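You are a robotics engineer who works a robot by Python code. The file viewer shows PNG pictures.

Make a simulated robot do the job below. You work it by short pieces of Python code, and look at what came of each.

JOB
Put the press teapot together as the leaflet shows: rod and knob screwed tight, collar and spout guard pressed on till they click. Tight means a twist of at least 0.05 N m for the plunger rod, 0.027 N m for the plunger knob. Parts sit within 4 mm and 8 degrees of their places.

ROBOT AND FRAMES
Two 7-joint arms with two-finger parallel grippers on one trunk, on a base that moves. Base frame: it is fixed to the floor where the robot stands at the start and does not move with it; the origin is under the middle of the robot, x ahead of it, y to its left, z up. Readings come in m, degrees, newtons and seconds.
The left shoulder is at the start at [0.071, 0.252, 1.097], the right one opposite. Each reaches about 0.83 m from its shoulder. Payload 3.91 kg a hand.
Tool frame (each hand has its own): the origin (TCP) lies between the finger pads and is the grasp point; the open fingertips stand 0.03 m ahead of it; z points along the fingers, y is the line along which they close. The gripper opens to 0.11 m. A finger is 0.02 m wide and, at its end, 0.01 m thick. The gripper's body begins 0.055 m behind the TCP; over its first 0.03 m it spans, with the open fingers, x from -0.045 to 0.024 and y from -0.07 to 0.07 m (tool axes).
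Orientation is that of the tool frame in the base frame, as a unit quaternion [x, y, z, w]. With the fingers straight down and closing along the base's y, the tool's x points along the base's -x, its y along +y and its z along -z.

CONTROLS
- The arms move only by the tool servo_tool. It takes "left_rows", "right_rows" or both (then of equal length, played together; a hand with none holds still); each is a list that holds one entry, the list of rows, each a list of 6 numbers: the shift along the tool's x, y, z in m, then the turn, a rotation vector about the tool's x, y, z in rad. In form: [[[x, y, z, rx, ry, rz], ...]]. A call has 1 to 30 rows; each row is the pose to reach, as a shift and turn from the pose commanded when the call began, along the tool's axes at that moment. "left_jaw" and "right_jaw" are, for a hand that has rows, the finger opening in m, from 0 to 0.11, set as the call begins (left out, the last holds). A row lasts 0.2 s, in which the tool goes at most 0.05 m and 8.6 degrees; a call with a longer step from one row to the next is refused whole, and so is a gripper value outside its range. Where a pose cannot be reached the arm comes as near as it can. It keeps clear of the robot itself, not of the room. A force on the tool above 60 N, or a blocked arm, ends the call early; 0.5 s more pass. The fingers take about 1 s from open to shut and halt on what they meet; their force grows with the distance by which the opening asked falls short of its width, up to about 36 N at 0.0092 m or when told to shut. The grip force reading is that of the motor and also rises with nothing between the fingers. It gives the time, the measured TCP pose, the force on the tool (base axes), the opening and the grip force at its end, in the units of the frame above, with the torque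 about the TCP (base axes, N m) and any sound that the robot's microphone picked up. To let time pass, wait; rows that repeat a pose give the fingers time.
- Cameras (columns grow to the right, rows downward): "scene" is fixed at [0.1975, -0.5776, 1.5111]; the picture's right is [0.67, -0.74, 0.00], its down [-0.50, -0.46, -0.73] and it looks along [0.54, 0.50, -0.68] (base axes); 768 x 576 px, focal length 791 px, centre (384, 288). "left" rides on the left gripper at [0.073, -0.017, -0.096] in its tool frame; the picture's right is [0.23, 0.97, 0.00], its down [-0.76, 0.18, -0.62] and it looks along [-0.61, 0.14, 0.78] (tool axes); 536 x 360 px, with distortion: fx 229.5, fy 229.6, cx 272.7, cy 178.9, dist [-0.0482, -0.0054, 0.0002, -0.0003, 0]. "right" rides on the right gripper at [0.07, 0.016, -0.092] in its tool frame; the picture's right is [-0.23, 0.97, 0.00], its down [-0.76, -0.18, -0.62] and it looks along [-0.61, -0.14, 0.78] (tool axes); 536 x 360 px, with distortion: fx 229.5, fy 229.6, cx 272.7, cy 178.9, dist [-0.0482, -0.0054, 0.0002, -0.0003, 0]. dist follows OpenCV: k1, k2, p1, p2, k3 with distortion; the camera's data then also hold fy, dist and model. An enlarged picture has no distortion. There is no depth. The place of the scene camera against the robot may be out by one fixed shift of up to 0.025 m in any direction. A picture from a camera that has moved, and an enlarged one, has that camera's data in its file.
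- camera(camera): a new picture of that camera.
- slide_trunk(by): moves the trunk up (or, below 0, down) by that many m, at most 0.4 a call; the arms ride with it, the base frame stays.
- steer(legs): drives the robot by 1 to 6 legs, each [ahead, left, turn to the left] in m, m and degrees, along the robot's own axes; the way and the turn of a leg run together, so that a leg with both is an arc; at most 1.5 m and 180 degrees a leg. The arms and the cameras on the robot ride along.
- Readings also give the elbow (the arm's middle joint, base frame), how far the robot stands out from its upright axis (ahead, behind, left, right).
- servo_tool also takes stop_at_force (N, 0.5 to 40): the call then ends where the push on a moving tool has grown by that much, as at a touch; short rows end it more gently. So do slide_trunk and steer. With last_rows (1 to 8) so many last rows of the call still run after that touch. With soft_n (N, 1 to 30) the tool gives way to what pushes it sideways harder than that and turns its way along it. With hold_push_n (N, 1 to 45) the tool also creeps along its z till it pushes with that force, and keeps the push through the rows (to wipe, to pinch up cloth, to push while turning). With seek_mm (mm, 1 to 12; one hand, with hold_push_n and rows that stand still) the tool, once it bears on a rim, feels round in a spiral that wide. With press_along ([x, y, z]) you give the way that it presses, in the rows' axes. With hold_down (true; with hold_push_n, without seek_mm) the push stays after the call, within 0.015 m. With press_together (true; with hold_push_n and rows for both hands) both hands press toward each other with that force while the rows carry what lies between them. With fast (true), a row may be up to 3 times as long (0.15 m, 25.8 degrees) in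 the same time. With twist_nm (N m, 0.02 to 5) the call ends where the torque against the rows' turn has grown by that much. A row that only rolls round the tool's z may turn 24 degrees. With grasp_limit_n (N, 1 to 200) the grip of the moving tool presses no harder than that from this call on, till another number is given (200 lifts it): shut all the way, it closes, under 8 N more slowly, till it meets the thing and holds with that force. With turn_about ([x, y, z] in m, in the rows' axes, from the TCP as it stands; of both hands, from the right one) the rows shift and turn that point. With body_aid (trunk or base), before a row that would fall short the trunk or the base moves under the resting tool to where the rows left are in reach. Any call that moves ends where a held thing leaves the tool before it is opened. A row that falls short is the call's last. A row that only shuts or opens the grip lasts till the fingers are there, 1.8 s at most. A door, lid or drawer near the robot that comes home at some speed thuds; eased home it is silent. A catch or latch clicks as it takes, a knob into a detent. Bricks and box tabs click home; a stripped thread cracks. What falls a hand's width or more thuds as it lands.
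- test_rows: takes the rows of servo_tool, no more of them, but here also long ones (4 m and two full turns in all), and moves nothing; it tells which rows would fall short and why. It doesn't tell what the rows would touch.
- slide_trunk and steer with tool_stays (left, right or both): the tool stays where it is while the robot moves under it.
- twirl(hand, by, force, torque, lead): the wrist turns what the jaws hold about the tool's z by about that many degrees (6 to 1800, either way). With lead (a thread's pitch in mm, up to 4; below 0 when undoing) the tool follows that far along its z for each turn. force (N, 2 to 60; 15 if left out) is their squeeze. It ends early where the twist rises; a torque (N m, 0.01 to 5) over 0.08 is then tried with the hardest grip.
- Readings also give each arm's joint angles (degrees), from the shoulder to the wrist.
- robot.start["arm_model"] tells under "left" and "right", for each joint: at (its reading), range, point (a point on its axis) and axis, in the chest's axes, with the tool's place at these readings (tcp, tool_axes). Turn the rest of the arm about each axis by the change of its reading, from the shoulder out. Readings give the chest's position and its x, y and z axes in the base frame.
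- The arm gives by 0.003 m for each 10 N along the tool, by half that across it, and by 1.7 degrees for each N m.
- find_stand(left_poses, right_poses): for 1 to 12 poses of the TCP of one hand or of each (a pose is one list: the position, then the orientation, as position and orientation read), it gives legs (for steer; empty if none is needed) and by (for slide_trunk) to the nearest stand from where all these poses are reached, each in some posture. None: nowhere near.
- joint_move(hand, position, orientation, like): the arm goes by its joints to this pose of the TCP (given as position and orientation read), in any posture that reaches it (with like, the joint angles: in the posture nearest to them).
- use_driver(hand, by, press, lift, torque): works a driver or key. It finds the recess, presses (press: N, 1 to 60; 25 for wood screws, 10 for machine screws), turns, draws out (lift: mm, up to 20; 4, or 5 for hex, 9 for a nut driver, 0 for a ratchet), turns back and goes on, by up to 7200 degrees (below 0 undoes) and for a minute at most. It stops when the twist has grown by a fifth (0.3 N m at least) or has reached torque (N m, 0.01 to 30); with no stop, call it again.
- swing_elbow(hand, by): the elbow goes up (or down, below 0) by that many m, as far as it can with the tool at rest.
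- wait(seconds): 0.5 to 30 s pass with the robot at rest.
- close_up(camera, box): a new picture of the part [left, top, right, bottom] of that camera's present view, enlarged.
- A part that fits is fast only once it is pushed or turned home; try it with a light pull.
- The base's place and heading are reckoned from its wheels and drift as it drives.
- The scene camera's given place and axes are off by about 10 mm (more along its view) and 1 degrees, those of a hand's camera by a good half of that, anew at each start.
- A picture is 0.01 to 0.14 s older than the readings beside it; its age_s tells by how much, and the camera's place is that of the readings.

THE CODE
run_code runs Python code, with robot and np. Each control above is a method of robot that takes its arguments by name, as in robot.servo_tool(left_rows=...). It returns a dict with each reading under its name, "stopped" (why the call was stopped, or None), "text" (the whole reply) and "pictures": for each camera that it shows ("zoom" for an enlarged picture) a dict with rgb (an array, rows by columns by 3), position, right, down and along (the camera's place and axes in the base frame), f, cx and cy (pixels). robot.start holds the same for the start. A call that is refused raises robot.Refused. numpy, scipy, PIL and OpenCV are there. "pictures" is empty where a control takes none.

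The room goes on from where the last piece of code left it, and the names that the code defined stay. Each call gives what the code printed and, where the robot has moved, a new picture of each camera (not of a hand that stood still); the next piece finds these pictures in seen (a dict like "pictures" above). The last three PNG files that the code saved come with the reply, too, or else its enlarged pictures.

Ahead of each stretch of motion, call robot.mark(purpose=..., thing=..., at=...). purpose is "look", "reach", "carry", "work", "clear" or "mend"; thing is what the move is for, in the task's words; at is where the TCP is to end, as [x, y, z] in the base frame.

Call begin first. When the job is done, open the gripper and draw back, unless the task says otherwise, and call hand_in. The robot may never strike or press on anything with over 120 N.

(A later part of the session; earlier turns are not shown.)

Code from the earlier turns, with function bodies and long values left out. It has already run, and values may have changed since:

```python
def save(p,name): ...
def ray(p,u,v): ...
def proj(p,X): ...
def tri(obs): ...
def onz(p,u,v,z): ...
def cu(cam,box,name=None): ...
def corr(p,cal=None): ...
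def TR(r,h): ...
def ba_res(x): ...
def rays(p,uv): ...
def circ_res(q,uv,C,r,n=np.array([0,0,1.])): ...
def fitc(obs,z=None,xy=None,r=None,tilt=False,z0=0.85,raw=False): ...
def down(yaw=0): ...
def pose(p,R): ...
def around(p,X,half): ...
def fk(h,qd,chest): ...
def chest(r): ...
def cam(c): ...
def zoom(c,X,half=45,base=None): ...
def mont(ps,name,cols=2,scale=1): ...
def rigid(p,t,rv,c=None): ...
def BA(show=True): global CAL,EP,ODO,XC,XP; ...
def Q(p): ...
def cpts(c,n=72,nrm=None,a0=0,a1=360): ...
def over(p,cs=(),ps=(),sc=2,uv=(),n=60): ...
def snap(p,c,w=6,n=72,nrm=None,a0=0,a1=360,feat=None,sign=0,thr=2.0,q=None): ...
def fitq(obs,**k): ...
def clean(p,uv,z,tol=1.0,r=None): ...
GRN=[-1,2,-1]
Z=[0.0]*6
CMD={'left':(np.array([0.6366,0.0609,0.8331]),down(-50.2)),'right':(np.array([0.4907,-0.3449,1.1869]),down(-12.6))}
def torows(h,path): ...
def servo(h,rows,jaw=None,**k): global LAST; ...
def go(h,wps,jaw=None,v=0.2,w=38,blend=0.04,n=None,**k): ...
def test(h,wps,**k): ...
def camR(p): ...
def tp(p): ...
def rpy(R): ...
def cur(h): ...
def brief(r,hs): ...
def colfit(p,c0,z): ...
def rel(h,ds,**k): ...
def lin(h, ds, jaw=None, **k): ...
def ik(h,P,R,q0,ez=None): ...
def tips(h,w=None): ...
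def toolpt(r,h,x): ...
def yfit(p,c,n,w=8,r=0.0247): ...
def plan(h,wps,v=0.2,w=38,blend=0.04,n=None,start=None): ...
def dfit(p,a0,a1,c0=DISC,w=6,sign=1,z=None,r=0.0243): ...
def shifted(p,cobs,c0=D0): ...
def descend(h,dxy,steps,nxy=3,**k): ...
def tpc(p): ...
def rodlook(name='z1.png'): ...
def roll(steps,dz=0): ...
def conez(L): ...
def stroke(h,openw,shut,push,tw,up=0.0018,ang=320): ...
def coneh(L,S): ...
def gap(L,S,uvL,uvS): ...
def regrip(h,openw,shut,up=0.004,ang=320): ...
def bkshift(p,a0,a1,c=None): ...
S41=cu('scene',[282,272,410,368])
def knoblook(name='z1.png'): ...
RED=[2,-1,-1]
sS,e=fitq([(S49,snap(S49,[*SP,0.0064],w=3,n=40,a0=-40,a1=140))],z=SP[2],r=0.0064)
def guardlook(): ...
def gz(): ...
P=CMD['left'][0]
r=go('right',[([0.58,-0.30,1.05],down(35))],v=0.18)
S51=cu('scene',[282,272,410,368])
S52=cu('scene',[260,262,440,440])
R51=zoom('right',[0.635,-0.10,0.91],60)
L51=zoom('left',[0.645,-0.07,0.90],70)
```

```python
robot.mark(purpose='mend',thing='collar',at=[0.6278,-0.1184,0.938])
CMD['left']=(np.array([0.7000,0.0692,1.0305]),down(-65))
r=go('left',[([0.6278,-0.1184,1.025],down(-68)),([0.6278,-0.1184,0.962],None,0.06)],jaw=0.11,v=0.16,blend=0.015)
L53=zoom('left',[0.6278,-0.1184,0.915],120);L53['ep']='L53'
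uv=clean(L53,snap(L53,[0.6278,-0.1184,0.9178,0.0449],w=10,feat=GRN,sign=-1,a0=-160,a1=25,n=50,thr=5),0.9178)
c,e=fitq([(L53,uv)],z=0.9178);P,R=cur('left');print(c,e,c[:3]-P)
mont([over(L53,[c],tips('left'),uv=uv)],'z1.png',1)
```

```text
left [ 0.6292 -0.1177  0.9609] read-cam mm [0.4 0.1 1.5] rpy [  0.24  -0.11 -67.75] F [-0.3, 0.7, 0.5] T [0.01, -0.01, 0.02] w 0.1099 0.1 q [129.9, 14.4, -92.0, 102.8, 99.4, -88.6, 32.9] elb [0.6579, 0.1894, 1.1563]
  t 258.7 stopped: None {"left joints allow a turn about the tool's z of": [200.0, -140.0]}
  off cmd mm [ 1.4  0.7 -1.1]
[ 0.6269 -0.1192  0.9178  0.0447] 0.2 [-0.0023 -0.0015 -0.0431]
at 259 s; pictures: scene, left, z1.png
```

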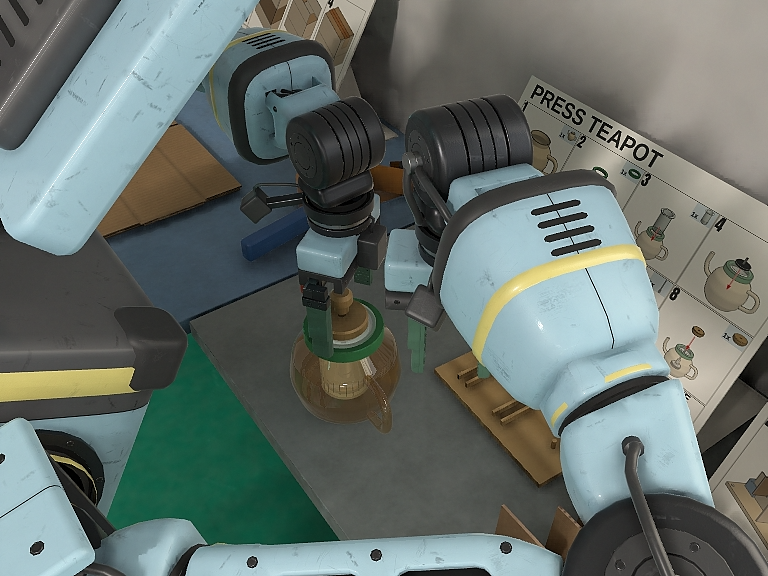

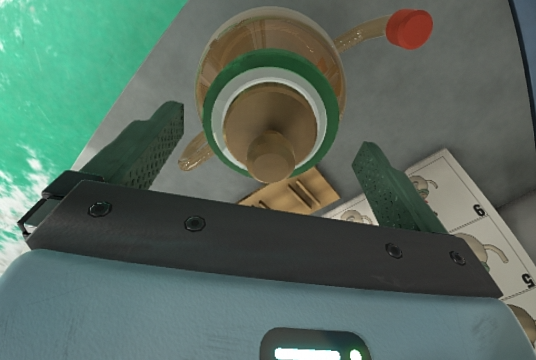

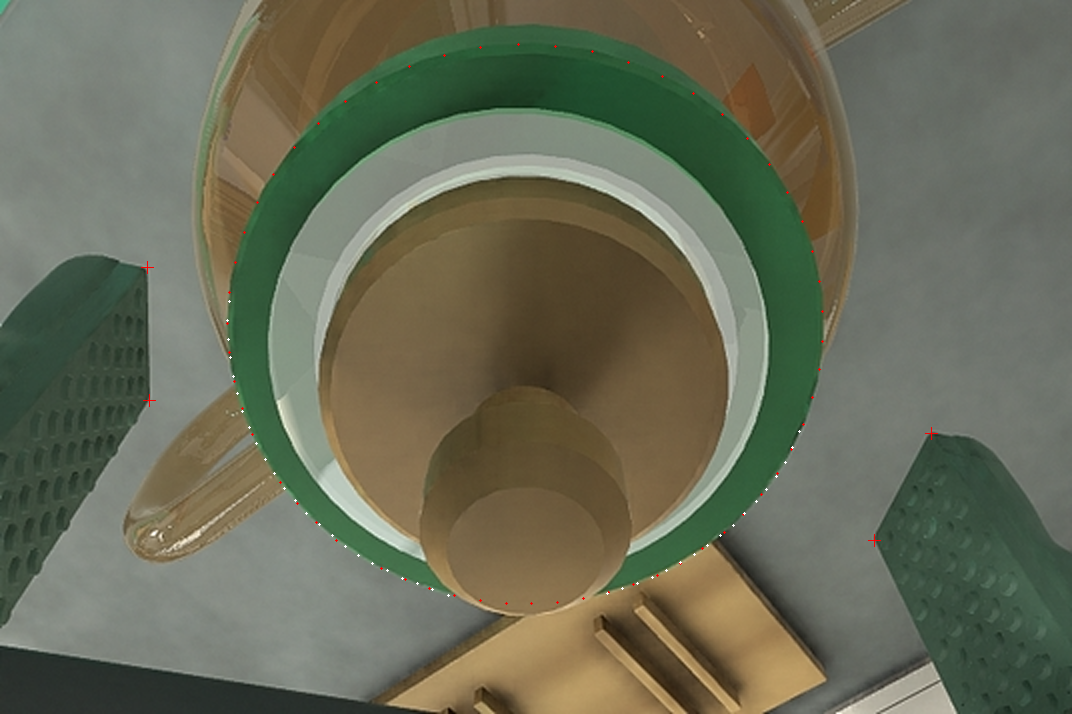

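```python
r=descend('left',[-0.0023,-0.0013],[2,3,4,4,3.5,2.5,2,1],stop_at_force=3)
assert not r['stopped']
r=servo('left',[Z],jaw=0.0835)
gz()
r=lin('left',[[0,0,-0.0015]]+[[0,0,-0.003]]*3)
r=lin('left',[[0,0,0.002],[0,0,0.004],[0,0,0.0055]]+[[0,0,0.0068]]*5)
gz()
```

```text
left [ 0.627  -0.1188  0.9402] read-cam mm [ 0.8  0.4 -0.5] rpy [  0.23   0.02 -67.73] F [0.0, 0.4, 0.4] T [0.0, 0.02, 0.02] w 0.1099 0.1 q [127.8, 14.0, -93.4, 103.3, 97.0, -87.0, 33.6] elb [0.6606, 0.1877, 1.1445]
  t 260.6 stopped: None {"left joints allow a turn about the tool's z of": [200.0, -140.0]}
  off cmd mm [1.5 0.9 0.2]
left [ 0.6268 -0.1189  0.9403] read-cam mm [ 0.8  0.4 -0.6] rpy [  0.26   0.01 -67.74] F [-0.5, 0.6, -0.2] T [0.01, 0.01, 0.03] w 0.0893 21.8 q [127.8, 14.0, -93.4, 103.3, 97.0, -87.0, 33.6] elb [0.6606, 0.1877, 1.1445]
  t 261.4 stopped: None {'left_mean force': [-0.34, 0.11, -0.01], 'right_mean force': [-0.38, -0.41, 0.0], "left joints allow a turn about the tool's z of": [200.0, -140.0]}
  off cmd mm [1.3 0.8 0.3]
Traceback (most recent call last):
  File "code98", line 5, in <module>
    gz()
    ~~^^
  File "code94", line 4, in gz
    uv=snap(S,[sS[0],sS[1],0.8902,0.0101],w=8,feat=RED,sign=-1,a0=195,a1=270,n=16);print('guard rim',fitq([(S,uv)],xy=sS,r=0.0101,z0=0.89))
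                                                                                                     ~~~~^^^^^^^^^^^^^^^^^^^^^^^^^^^^^^^^^
  File "code19", line 22, in fitq
    def fitq(obs,**k): return fitc([(Q(p),uv) for p,uv in obs],raw=True,**k)
                              ~~~~^^^^^^^^^^^^^^^^^^^^^^^^^^^^^^^^^^^^^^^^^^
  File "code11", line 20, in fitc
    A=np.c_[2*X[:,:2],np.ones(len(X))]
              ~^^^^^^
IndexError: too many indices for array: array is 1-dimensional, but 2 were indexed
at 261 s; pictures: scene, left, 742_zoom.png
```

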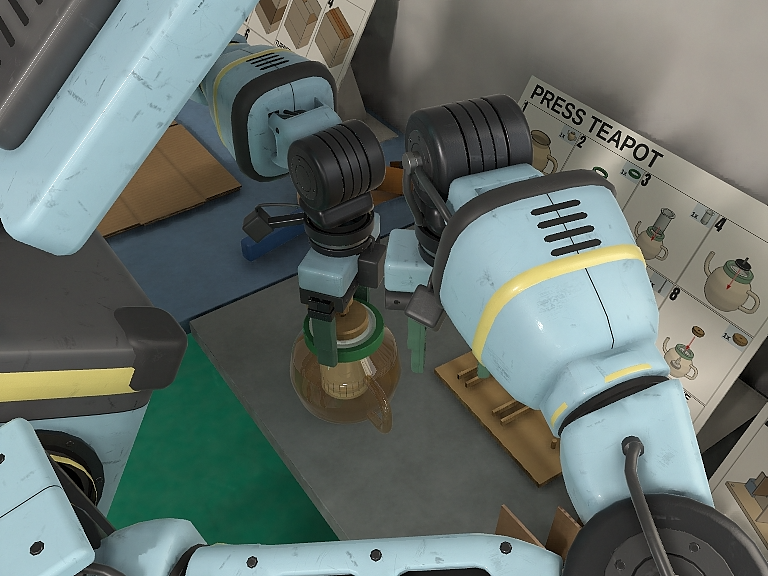

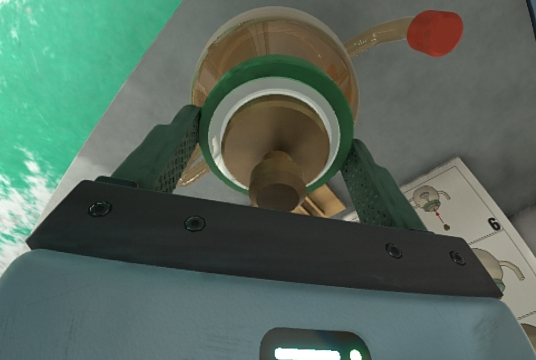

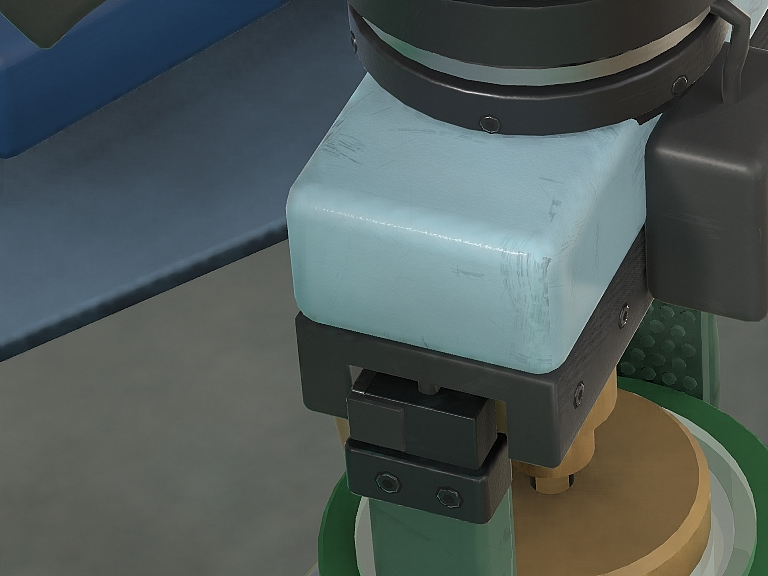

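```python
def redc():
    p=cu('left',[385,0,485,67]);a=p['rgb'].astype(int);m=(a[...,0]>2*a[...,1])&(a[...,0]>70);y,x=np.nonzero(m);print('guard in hand cam',x.mean().round(1),y.mean().round(1),p['f'])
redc()
r=lin('left',[[0,0,-0.0015]]+[[0,0,-0.003]]*3)
r=lin('left',[[0,0,0.002],[0,0,0.004],[0,0,0.0055]]+[[0,0,0.0068]]*5)
redc()
```

```text
guard in hand cam 252.4 188.4 956.5
left [ 0.6268 -0.1189  0.9403] read-cam mm [ 0.7  0.4 -0.6] rpy [  0.27   0.   -67.74] F [-0.4, 0.4, 6.3] T [0.03, 0.03, 0.02] w 0.0893 22.5 q [127.7, 14.0, -93.4, 103.2, 96.9, -87.1, 33.6] elb [0.6606, 0.1877, 1.1445]
  t 262.3 stopped: None {'left_mean force': [-0.17, 0.26, 6.55], 'right_mean force': [0.01, -0.23, -0.18], "left joints allow a turn about the tool's z of": [200.0, -140.0]}
  off cmd mm [1.3 0.8 3.3]
left [ 0.6271 -0.1197  0.9404] read-cam mm [ 0.8 -0.4  2.5] rpy [  0.21   0.01 -67.83] F [0.3, -0.2, -5.4] T [-0.01, -0.01, 0.0] w 0.0893 22.6 q [127.9, 14.1, -93.1, 103.3, 97.2, -87.3, 33.6] elb [0.6598, 0.1854, 1.1438]
  t 264.0 stopped: None {'left_mean force': [0.22, 0.06, -5.33], 'right_mean force': [0.35, -0.1, -0.12], "left joints allow a turn about the tool's z of": [200.0, -140.0]}
  off cmd mm [ 1.6 -0.  -3.4]
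guard in hand cam 252.4 188.3 956.5
at 264 s; pictures: scene, 744_zoom.png, 751_zoom.png
```

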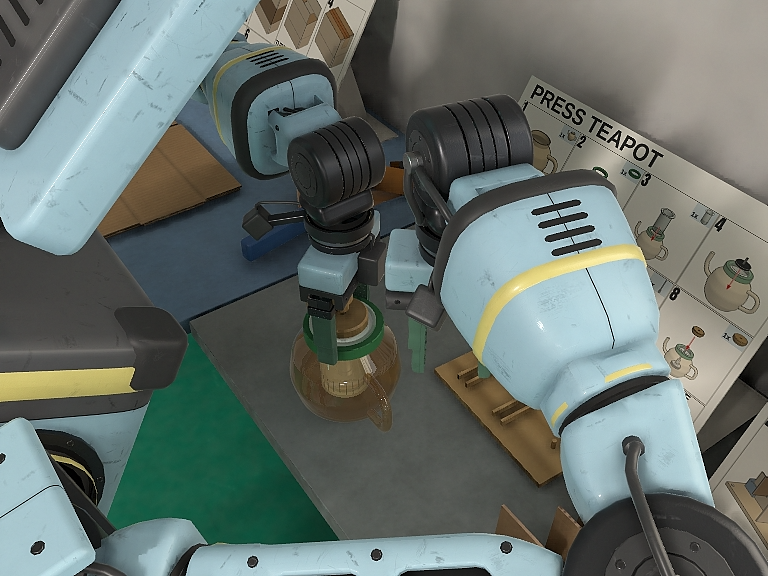

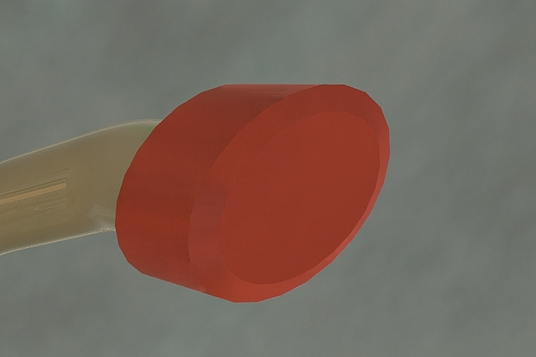

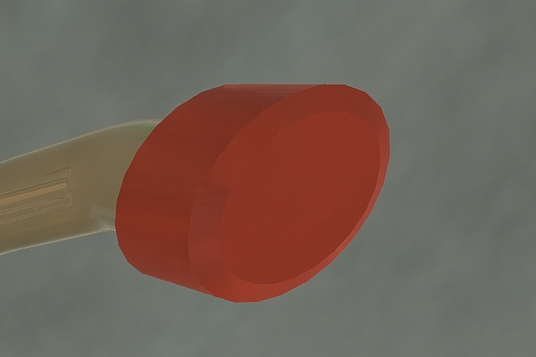

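```python
robot.mark(purpose='clear',thing='collar',at=[0.70,0.07,1.07])
r=lin('left',[[0,0,-0.0012],[0,0,-0.0026],[0,0,-0.0038]])
r=servo('left',[Z],jaw=0.11)
P=CMD['left'][0]
r=go('left',[(P+[0,0,0.02],None,0.04),(P+[0,0,0.095],None,0.12),([0.70,0.07,1.07],down(-55))],v=0.16,blend=0.02)
S54=cu('scene',[260,262,440,440],'z1.png');S54['ep']='S'
L54=zoom('left',[0.64,-0.09,0.89],75);L54['ep']='L54';mont([L54],'z2.png',1,2)
gz()
S55=cu('scene',[282,272,410,368]);S55['ep']='S'
uv=snap(S55,[0.6272,-0.1195,0.9035,0.0447],w=10,feat=GRN,sign=-1,a0=165,a1=290,n=40,thr=5);print(fitq([(S55,uv)],z=0.9035))
```

```text
left [ 0.6274 -0.1194  0.9396] read-cam mm [ 0.2 -1.1  0.8] rpy [  0.36  -0.01 -67.8 ] F [0.7, 0.3, -2.5] T [0.0, 0.0, 0.02] w 0.0893 22.5 q [127.7, 13.9, -93.3, 103.3, 96.9, -87.2, 33.8] elb [0.6584, 0.1854, 1.1413]
  t 264.8 stopped: None {"left joints allow a turn about the tool's z of": [200.0, -140.0]}
  off cmd mm [ 1.9  0.3 -0.4]
left [ 0.628  -0.1208  0.9397] read-cam mm [0.1 1.3 1. ] rpy [  0.32   0.   -67.85] F [0.8, 0.1, -1.1] T [-0.01, 0.0, 0.01] w 0.1101 0.1 q [127.8, 13.9, -93.2, 103.2, 97.0, -87.3, 33.7] elb [0.6586, 0.1862, 1.1444]
  t 265.4 stopped: None {'left_mean force': [0.29, 0.34, -1.09], 'right_mean force': [-0.02, -0.11, -0.12], "left joints allow a turn about the tool's z of": [200.0, -140.0]}
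  off cmd mm [ 2.5 -1.1 -0.3]
left [0.7015 0.0687 1.0722] read-cam mm [ 0.1  0.7 -0.9] rpy [ -0.07  -0.04 -54.82] F [0.1, -0.2, 0.3] T [0.0, 0.04, 0.05] w 0.1101 0.0 q [138.5, 43.3, -85.7, 106.7, 108.5, -102.3, 23.7] elb [0.6155, 0.3555, 1.1854]
  t 268.9 stopped: None {"left joints allow a turn about the tool's z of": [200.0, -150.0]}
  off cmd mm [ 1.5 -1.3  2.2]
guard rim (array([ 0.6636, -0.0248,  0.8905,  0.0101]), 0.11)
(array([ 0.628 , -0.1187,  0.9035,  0.0449]), 0.2)
at 269 s; pictures: scene, left, z1.png, z2.png
```

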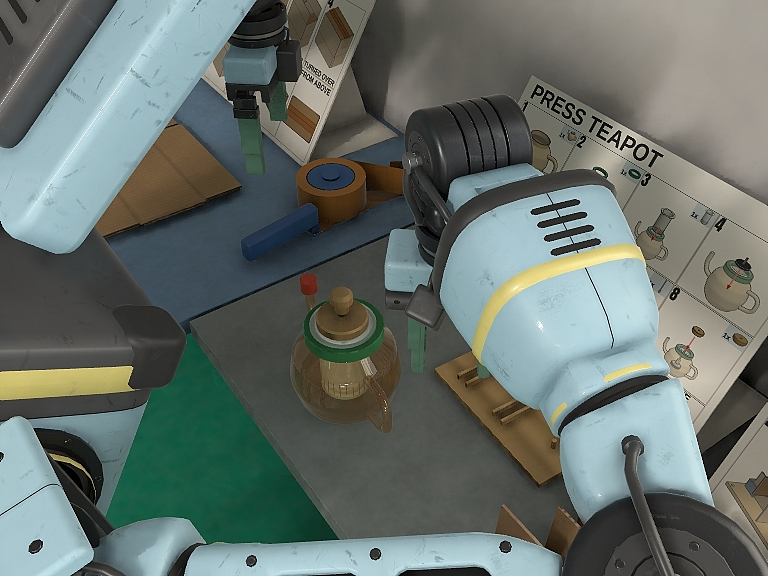

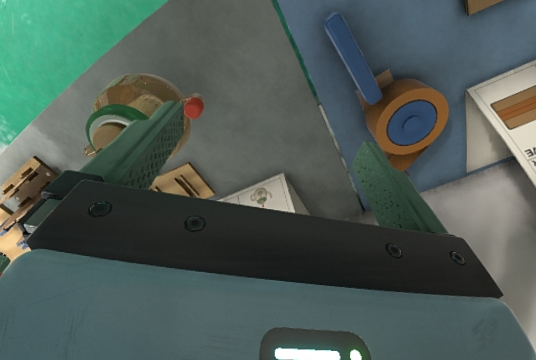

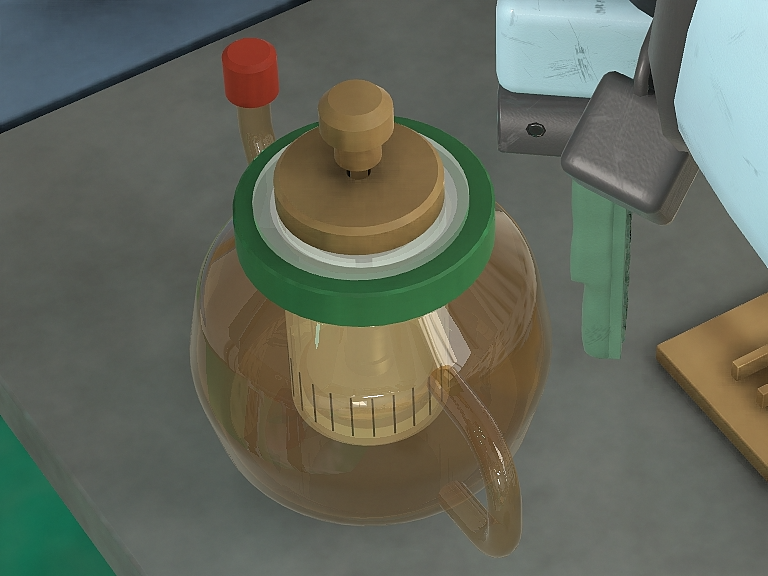

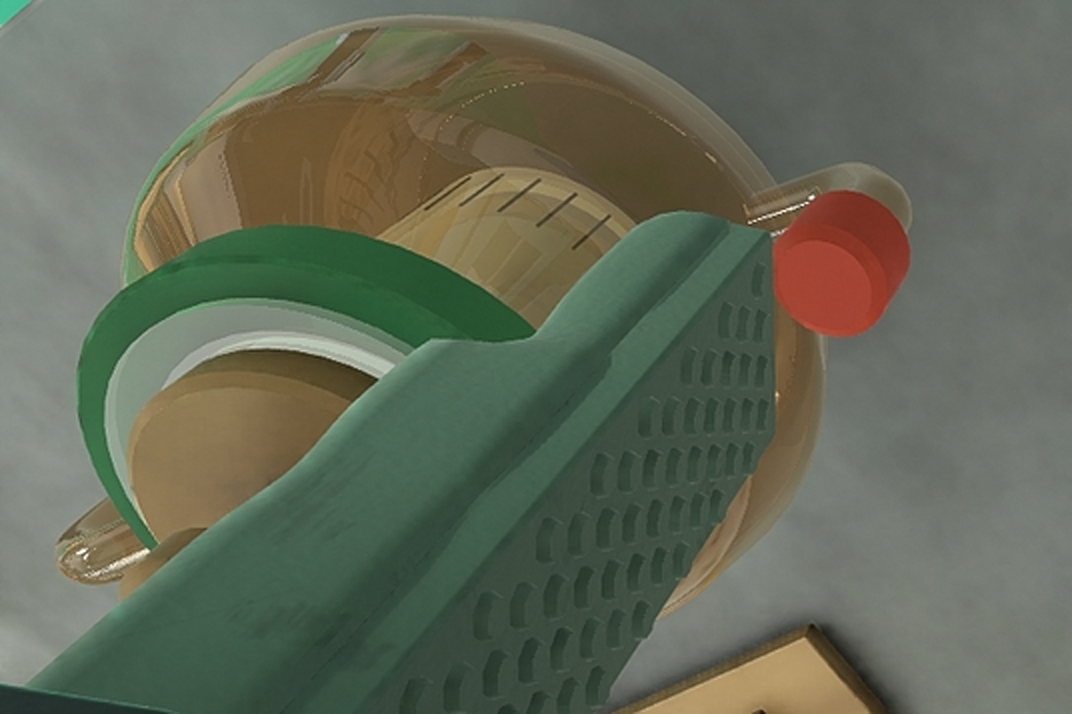

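Request:
hand_in()

```text
Handed in.
```

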